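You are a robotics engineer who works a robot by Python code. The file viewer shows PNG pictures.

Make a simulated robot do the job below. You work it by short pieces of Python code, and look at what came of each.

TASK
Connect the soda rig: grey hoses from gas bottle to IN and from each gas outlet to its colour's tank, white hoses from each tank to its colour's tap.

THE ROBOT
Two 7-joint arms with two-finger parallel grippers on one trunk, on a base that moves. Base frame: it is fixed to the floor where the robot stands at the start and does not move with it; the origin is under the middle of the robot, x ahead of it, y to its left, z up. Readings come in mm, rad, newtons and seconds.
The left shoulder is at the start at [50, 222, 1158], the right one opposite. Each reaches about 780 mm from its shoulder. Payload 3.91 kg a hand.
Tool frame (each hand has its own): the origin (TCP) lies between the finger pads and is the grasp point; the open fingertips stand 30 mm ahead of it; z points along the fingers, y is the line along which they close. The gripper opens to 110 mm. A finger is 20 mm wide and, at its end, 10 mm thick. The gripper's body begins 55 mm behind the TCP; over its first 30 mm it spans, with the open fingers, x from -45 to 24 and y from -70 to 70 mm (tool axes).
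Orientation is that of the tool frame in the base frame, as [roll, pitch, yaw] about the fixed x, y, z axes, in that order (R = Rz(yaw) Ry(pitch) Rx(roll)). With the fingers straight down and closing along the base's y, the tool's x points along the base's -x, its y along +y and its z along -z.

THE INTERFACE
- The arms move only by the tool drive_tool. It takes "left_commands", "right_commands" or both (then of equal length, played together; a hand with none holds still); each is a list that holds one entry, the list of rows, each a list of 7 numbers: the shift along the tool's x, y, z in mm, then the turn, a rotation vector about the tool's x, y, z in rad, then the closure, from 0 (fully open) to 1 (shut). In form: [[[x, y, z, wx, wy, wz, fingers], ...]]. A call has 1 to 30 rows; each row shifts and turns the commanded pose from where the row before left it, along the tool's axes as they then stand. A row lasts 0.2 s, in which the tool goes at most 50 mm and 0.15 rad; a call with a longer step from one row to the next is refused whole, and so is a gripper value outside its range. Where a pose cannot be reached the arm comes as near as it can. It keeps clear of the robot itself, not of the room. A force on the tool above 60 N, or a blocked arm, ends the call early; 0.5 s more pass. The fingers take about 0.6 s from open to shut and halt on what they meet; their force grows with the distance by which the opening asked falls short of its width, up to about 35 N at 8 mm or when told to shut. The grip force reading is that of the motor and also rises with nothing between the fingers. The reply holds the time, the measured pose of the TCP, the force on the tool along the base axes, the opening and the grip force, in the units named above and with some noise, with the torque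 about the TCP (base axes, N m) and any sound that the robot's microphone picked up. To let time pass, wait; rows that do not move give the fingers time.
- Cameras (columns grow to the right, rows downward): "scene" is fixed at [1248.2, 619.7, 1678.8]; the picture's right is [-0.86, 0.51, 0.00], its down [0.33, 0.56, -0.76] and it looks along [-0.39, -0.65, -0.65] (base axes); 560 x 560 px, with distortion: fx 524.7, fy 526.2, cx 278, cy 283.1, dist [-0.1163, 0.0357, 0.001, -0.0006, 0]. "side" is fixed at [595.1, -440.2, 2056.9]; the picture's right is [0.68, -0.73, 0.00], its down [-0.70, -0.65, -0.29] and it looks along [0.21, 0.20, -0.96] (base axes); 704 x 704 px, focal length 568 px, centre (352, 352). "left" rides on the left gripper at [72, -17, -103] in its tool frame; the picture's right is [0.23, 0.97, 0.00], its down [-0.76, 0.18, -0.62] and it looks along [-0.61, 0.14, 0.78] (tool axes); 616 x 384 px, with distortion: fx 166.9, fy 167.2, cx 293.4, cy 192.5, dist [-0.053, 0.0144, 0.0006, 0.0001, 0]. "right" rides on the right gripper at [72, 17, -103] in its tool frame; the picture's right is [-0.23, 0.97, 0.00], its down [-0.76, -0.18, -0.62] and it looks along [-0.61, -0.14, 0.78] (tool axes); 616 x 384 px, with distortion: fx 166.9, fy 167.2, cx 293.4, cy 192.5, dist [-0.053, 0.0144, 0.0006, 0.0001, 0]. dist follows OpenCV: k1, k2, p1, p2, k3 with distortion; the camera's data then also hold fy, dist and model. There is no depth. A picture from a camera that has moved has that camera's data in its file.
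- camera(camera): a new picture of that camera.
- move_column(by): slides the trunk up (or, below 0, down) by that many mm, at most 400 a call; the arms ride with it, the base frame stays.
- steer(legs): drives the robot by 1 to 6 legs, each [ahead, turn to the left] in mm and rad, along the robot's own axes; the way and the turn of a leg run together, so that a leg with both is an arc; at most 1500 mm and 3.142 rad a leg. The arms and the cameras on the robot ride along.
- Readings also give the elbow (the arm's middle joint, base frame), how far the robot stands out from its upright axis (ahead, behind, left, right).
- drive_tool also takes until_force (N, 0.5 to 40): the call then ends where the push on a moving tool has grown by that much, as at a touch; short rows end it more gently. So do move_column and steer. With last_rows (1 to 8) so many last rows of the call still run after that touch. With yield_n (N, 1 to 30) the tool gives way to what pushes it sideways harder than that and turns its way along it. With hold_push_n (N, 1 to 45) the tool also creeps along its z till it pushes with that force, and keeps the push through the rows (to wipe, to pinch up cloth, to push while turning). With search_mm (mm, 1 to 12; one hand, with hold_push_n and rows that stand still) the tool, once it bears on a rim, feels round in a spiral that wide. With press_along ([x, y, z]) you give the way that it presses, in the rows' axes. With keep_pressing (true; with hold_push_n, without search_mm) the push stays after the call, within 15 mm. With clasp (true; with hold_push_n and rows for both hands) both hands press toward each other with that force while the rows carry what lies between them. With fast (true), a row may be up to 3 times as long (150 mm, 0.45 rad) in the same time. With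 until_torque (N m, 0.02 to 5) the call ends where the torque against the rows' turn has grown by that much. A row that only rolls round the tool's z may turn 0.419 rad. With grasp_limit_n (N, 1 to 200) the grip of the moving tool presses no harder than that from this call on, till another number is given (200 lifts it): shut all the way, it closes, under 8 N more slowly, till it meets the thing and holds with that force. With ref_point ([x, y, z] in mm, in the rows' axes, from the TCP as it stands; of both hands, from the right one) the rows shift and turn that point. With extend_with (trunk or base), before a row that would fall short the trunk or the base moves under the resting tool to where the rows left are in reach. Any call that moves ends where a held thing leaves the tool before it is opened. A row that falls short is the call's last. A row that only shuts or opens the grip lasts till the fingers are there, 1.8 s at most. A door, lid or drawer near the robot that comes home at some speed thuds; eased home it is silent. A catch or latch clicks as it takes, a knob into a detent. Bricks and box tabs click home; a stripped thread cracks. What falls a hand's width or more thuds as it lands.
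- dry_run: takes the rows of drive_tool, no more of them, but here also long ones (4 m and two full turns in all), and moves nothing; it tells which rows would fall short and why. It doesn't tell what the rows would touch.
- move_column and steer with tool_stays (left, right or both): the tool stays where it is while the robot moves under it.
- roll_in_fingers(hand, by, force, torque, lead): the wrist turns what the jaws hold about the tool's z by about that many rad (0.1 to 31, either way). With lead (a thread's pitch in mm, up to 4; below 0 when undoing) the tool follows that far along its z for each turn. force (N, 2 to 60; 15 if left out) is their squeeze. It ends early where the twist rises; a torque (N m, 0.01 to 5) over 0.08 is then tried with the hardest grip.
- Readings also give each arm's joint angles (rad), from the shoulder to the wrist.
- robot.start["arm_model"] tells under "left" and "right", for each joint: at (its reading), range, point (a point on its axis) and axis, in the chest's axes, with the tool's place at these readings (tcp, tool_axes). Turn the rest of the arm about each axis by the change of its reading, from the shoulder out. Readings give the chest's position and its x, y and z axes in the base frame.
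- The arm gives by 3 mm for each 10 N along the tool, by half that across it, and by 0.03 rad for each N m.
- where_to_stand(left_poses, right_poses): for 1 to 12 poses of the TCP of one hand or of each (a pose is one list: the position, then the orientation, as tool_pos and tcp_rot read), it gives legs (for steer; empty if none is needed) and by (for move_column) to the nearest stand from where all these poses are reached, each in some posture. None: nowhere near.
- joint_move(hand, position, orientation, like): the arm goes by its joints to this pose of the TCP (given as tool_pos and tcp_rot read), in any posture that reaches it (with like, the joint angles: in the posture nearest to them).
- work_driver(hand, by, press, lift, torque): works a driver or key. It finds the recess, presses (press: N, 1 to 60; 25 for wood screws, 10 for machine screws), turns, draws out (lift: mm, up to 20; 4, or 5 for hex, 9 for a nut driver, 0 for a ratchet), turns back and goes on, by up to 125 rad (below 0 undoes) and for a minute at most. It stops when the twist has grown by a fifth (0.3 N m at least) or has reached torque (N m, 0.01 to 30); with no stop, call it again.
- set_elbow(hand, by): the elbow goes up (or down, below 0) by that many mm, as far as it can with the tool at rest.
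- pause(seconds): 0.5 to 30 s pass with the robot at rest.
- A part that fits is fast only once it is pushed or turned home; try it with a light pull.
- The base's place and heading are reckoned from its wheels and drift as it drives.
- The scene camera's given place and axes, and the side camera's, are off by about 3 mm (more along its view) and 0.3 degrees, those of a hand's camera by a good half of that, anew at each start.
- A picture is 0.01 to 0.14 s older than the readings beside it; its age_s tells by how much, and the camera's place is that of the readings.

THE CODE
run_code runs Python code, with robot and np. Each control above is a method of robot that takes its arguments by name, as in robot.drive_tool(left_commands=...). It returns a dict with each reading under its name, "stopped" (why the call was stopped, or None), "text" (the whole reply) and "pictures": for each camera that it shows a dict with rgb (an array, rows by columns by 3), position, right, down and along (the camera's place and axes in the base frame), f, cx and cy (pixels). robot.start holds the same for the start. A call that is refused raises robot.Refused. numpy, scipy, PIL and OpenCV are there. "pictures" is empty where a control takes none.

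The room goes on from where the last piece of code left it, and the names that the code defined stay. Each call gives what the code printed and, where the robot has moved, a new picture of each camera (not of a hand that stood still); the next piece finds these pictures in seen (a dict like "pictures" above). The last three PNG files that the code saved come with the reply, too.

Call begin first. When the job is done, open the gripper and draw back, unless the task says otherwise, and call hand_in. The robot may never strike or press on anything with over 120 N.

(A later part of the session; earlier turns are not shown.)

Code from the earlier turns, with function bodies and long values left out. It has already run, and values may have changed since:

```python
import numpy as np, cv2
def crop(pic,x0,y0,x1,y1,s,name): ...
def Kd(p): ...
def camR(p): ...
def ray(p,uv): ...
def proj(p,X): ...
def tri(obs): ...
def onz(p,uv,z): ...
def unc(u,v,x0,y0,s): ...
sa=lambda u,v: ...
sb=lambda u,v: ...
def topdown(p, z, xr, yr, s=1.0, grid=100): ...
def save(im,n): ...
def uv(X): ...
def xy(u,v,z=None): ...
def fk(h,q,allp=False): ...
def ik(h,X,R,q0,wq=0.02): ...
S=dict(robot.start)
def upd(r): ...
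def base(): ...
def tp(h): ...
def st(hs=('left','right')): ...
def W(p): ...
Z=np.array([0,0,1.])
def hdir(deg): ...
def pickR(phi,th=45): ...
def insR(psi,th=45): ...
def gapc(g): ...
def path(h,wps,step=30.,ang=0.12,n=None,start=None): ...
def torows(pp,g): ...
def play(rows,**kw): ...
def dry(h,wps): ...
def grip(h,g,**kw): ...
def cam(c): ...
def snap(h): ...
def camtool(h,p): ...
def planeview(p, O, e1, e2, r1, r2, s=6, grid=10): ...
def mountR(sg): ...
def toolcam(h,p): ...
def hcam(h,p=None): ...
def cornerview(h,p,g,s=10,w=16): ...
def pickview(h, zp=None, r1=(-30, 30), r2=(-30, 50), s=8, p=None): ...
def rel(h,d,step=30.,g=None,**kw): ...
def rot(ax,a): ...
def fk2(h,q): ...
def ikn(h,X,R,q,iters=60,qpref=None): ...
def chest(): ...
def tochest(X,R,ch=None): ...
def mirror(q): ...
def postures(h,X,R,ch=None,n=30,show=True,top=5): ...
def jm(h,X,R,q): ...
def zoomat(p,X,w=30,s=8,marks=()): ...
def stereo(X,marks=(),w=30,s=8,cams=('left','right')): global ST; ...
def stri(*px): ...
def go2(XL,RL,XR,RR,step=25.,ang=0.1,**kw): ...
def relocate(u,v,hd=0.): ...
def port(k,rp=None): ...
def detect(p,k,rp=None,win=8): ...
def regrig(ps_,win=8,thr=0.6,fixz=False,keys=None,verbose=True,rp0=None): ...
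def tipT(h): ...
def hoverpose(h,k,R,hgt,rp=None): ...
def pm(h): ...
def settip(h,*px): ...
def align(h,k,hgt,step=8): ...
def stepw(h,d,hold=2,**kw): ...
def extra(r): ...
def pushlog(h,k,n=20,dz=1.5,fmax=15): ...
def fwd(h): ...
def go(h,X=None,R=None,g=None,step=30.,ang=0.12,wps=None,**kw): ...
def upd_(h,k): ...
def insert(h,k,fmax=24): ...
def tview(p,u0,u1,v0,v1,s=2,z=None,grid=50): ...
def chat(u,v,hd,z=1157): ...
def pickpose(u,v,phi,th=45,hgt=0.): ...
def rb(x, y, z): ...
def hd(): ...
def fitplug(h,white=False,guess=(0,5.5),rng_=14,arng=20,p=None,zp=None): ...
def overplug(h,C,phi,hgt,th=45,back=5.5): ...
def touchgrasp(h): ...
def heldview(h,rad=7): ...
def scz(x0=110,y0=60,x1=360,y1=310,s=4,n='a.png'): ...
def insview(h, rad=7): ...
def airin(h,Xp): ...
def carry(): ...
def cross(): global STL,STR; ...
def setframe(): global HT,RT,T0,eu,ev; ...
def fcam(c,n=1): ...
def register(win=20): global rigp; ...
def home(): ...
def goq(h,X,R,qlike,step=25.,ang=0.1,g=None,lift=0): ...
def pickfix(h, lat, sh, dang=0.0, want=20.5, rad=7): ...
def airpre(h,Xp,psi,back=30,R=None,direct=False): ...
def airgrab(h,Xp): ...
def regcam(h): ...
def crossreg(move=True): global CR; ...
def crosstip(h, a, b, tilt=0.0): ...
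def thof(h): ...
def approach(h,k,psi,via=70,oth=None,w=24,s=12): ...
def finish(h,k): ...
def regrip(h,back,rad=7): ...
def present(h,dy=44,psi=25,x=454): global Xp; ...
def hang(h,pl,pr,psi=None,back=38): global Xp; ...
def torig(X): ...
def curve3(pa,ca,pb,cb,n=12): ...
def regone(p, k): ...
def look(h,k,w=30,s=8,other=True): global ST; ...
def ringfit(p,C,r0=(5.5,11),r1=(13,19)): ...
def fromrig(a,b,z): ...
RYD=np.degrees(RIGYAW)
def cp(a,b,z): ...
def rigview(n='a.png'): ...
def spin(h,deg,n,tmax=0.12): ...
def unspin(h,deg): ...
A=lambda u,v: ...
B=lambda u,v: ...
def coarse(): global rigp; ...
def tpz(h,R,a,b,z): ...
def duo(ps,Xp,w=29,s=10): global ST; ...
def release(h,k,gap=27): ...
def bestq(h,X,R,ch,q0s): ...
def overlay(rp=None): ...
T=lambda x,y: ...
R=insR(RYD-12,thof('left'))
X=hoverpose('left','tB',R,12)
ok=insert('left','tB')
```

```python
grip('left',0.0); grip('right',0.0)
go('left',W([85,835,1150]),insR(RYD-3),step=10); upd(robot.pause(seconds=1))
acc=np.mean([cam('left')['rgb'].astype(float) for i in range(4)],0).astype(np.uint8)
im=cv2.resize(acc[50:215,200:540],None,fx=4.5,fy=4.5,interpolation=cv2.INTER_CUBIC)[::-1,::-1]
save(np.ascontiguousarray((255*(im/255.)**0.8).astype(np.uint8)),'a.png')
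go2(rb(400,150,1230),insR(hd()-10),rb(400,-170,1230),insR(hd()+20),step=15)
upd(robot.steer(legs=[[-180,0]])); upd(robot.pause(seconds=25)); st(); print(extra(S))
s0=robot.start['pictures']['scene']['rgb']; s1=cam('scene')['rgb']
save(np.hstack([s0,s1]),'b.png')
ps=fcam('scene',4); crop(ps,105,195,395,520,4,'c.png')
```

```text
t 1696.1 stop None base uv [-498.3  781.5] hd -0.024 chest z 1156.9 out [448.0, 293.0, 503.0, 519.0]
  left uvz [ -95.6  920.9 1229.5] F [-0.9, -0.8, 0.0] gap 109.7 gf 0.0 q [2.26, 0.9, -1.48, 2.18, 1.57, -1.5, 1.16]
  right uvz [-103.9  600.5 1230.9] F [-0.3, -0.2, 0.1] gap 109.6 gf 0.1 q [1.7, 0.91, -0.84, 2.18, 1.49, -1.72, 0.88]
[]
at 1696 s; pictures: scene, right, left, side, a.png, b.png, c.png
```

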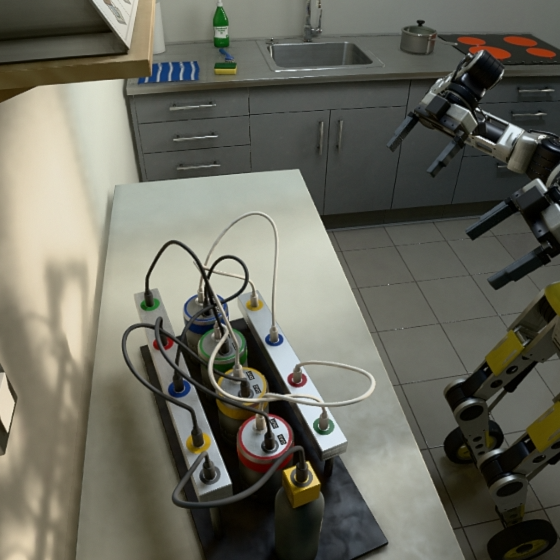

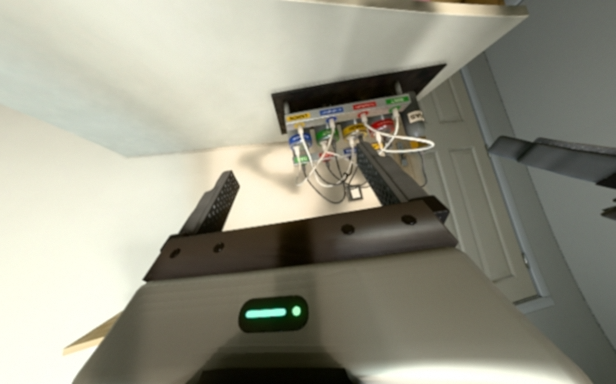

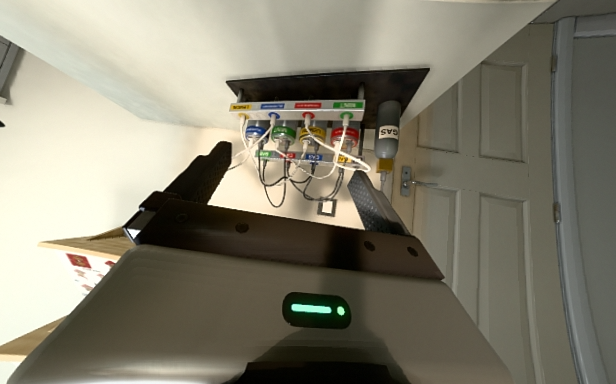

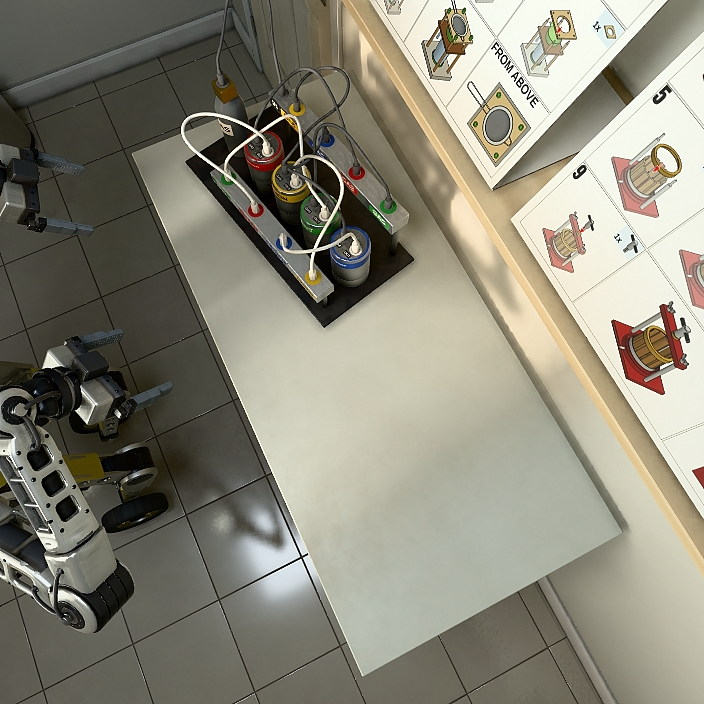

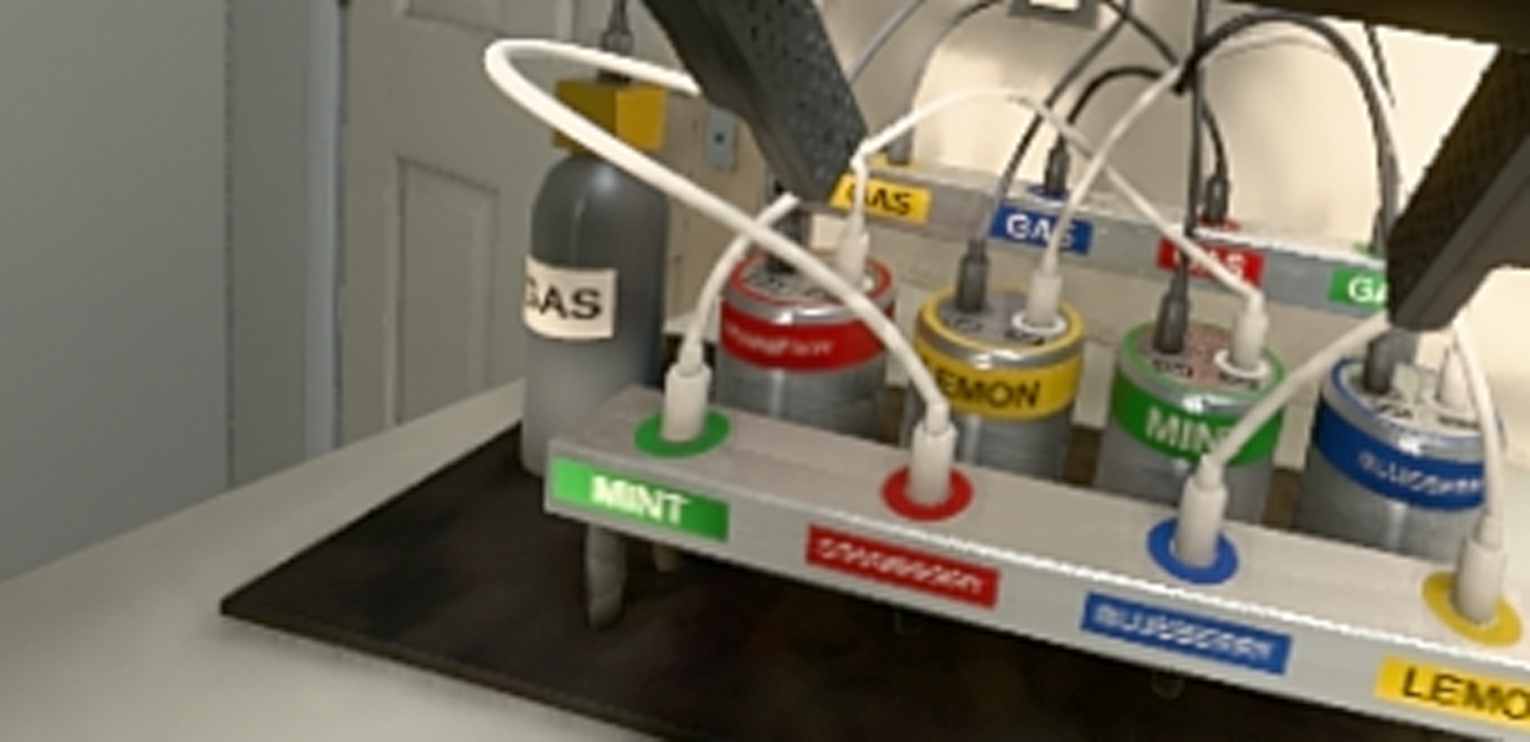

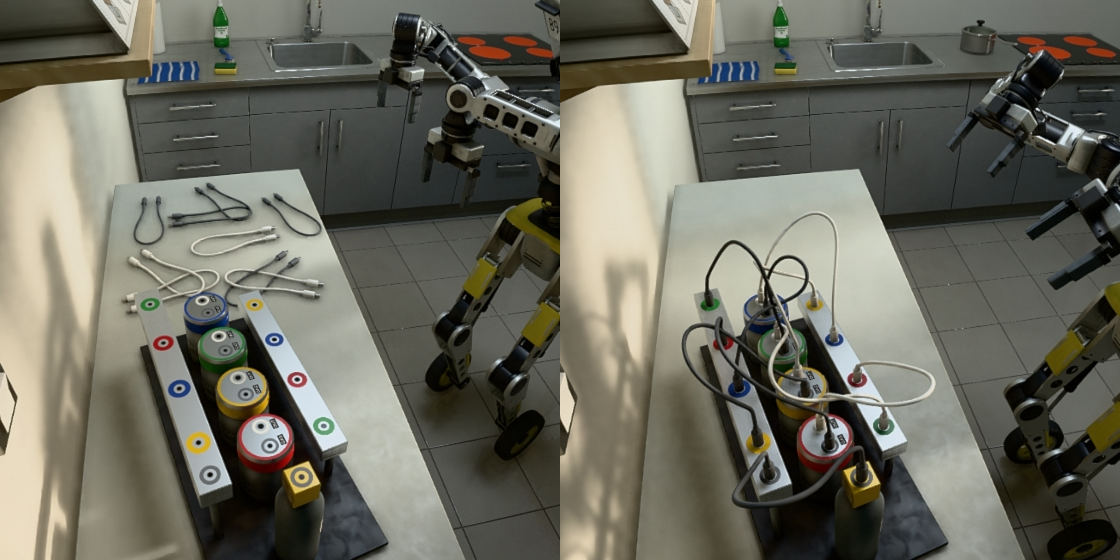

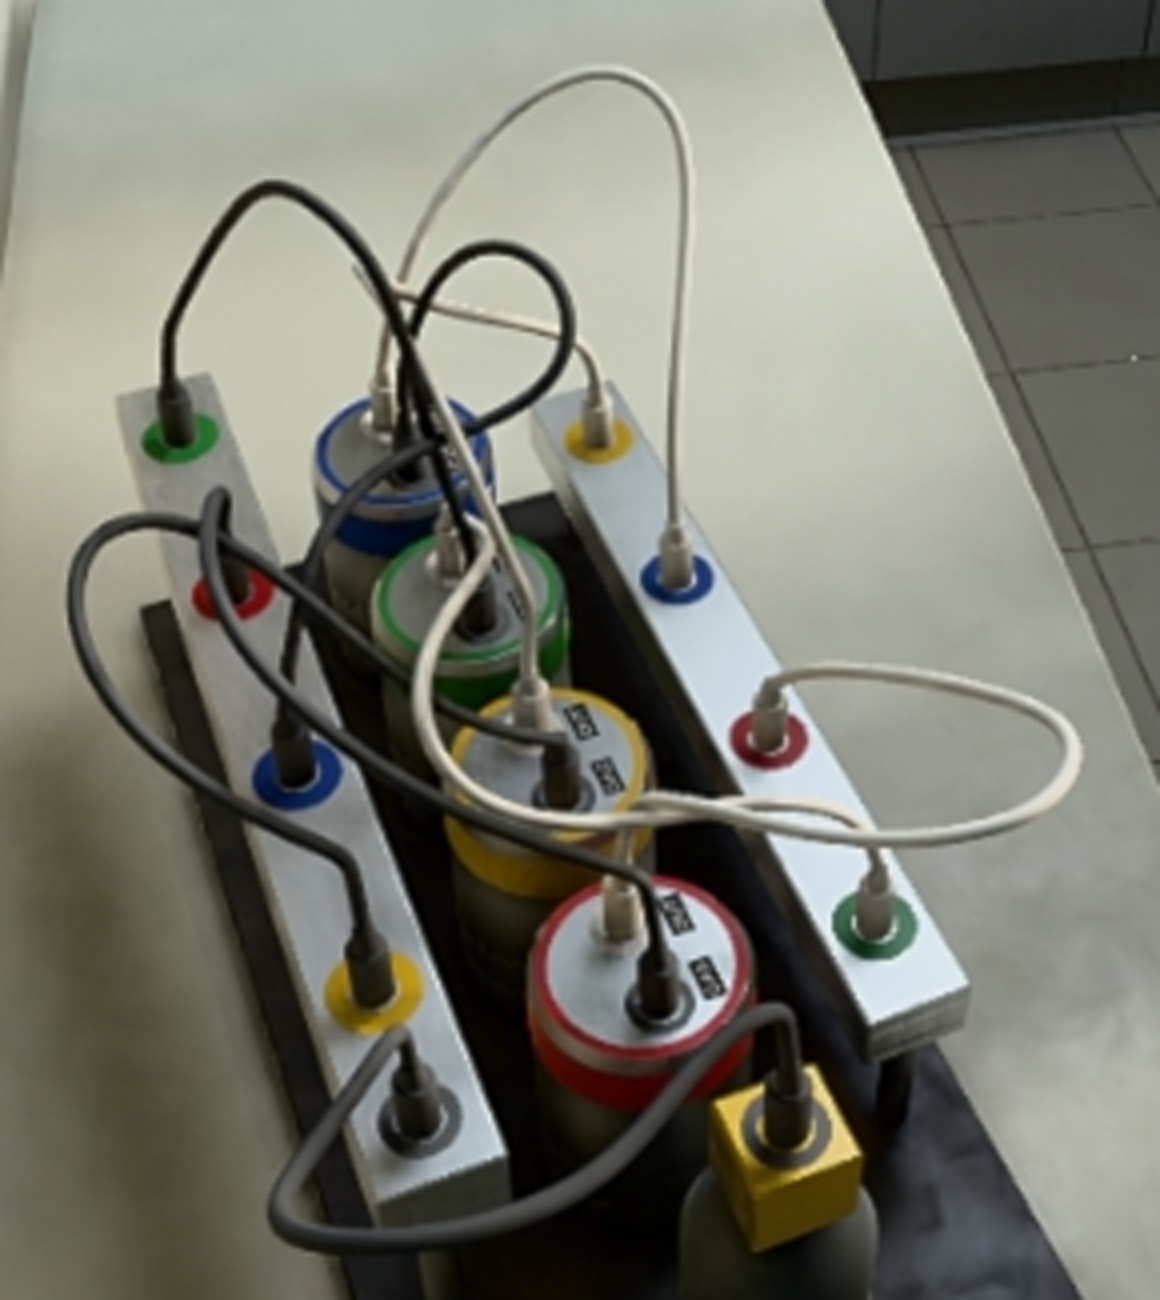

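Request:
hand_in()

```text
Handed in.
```

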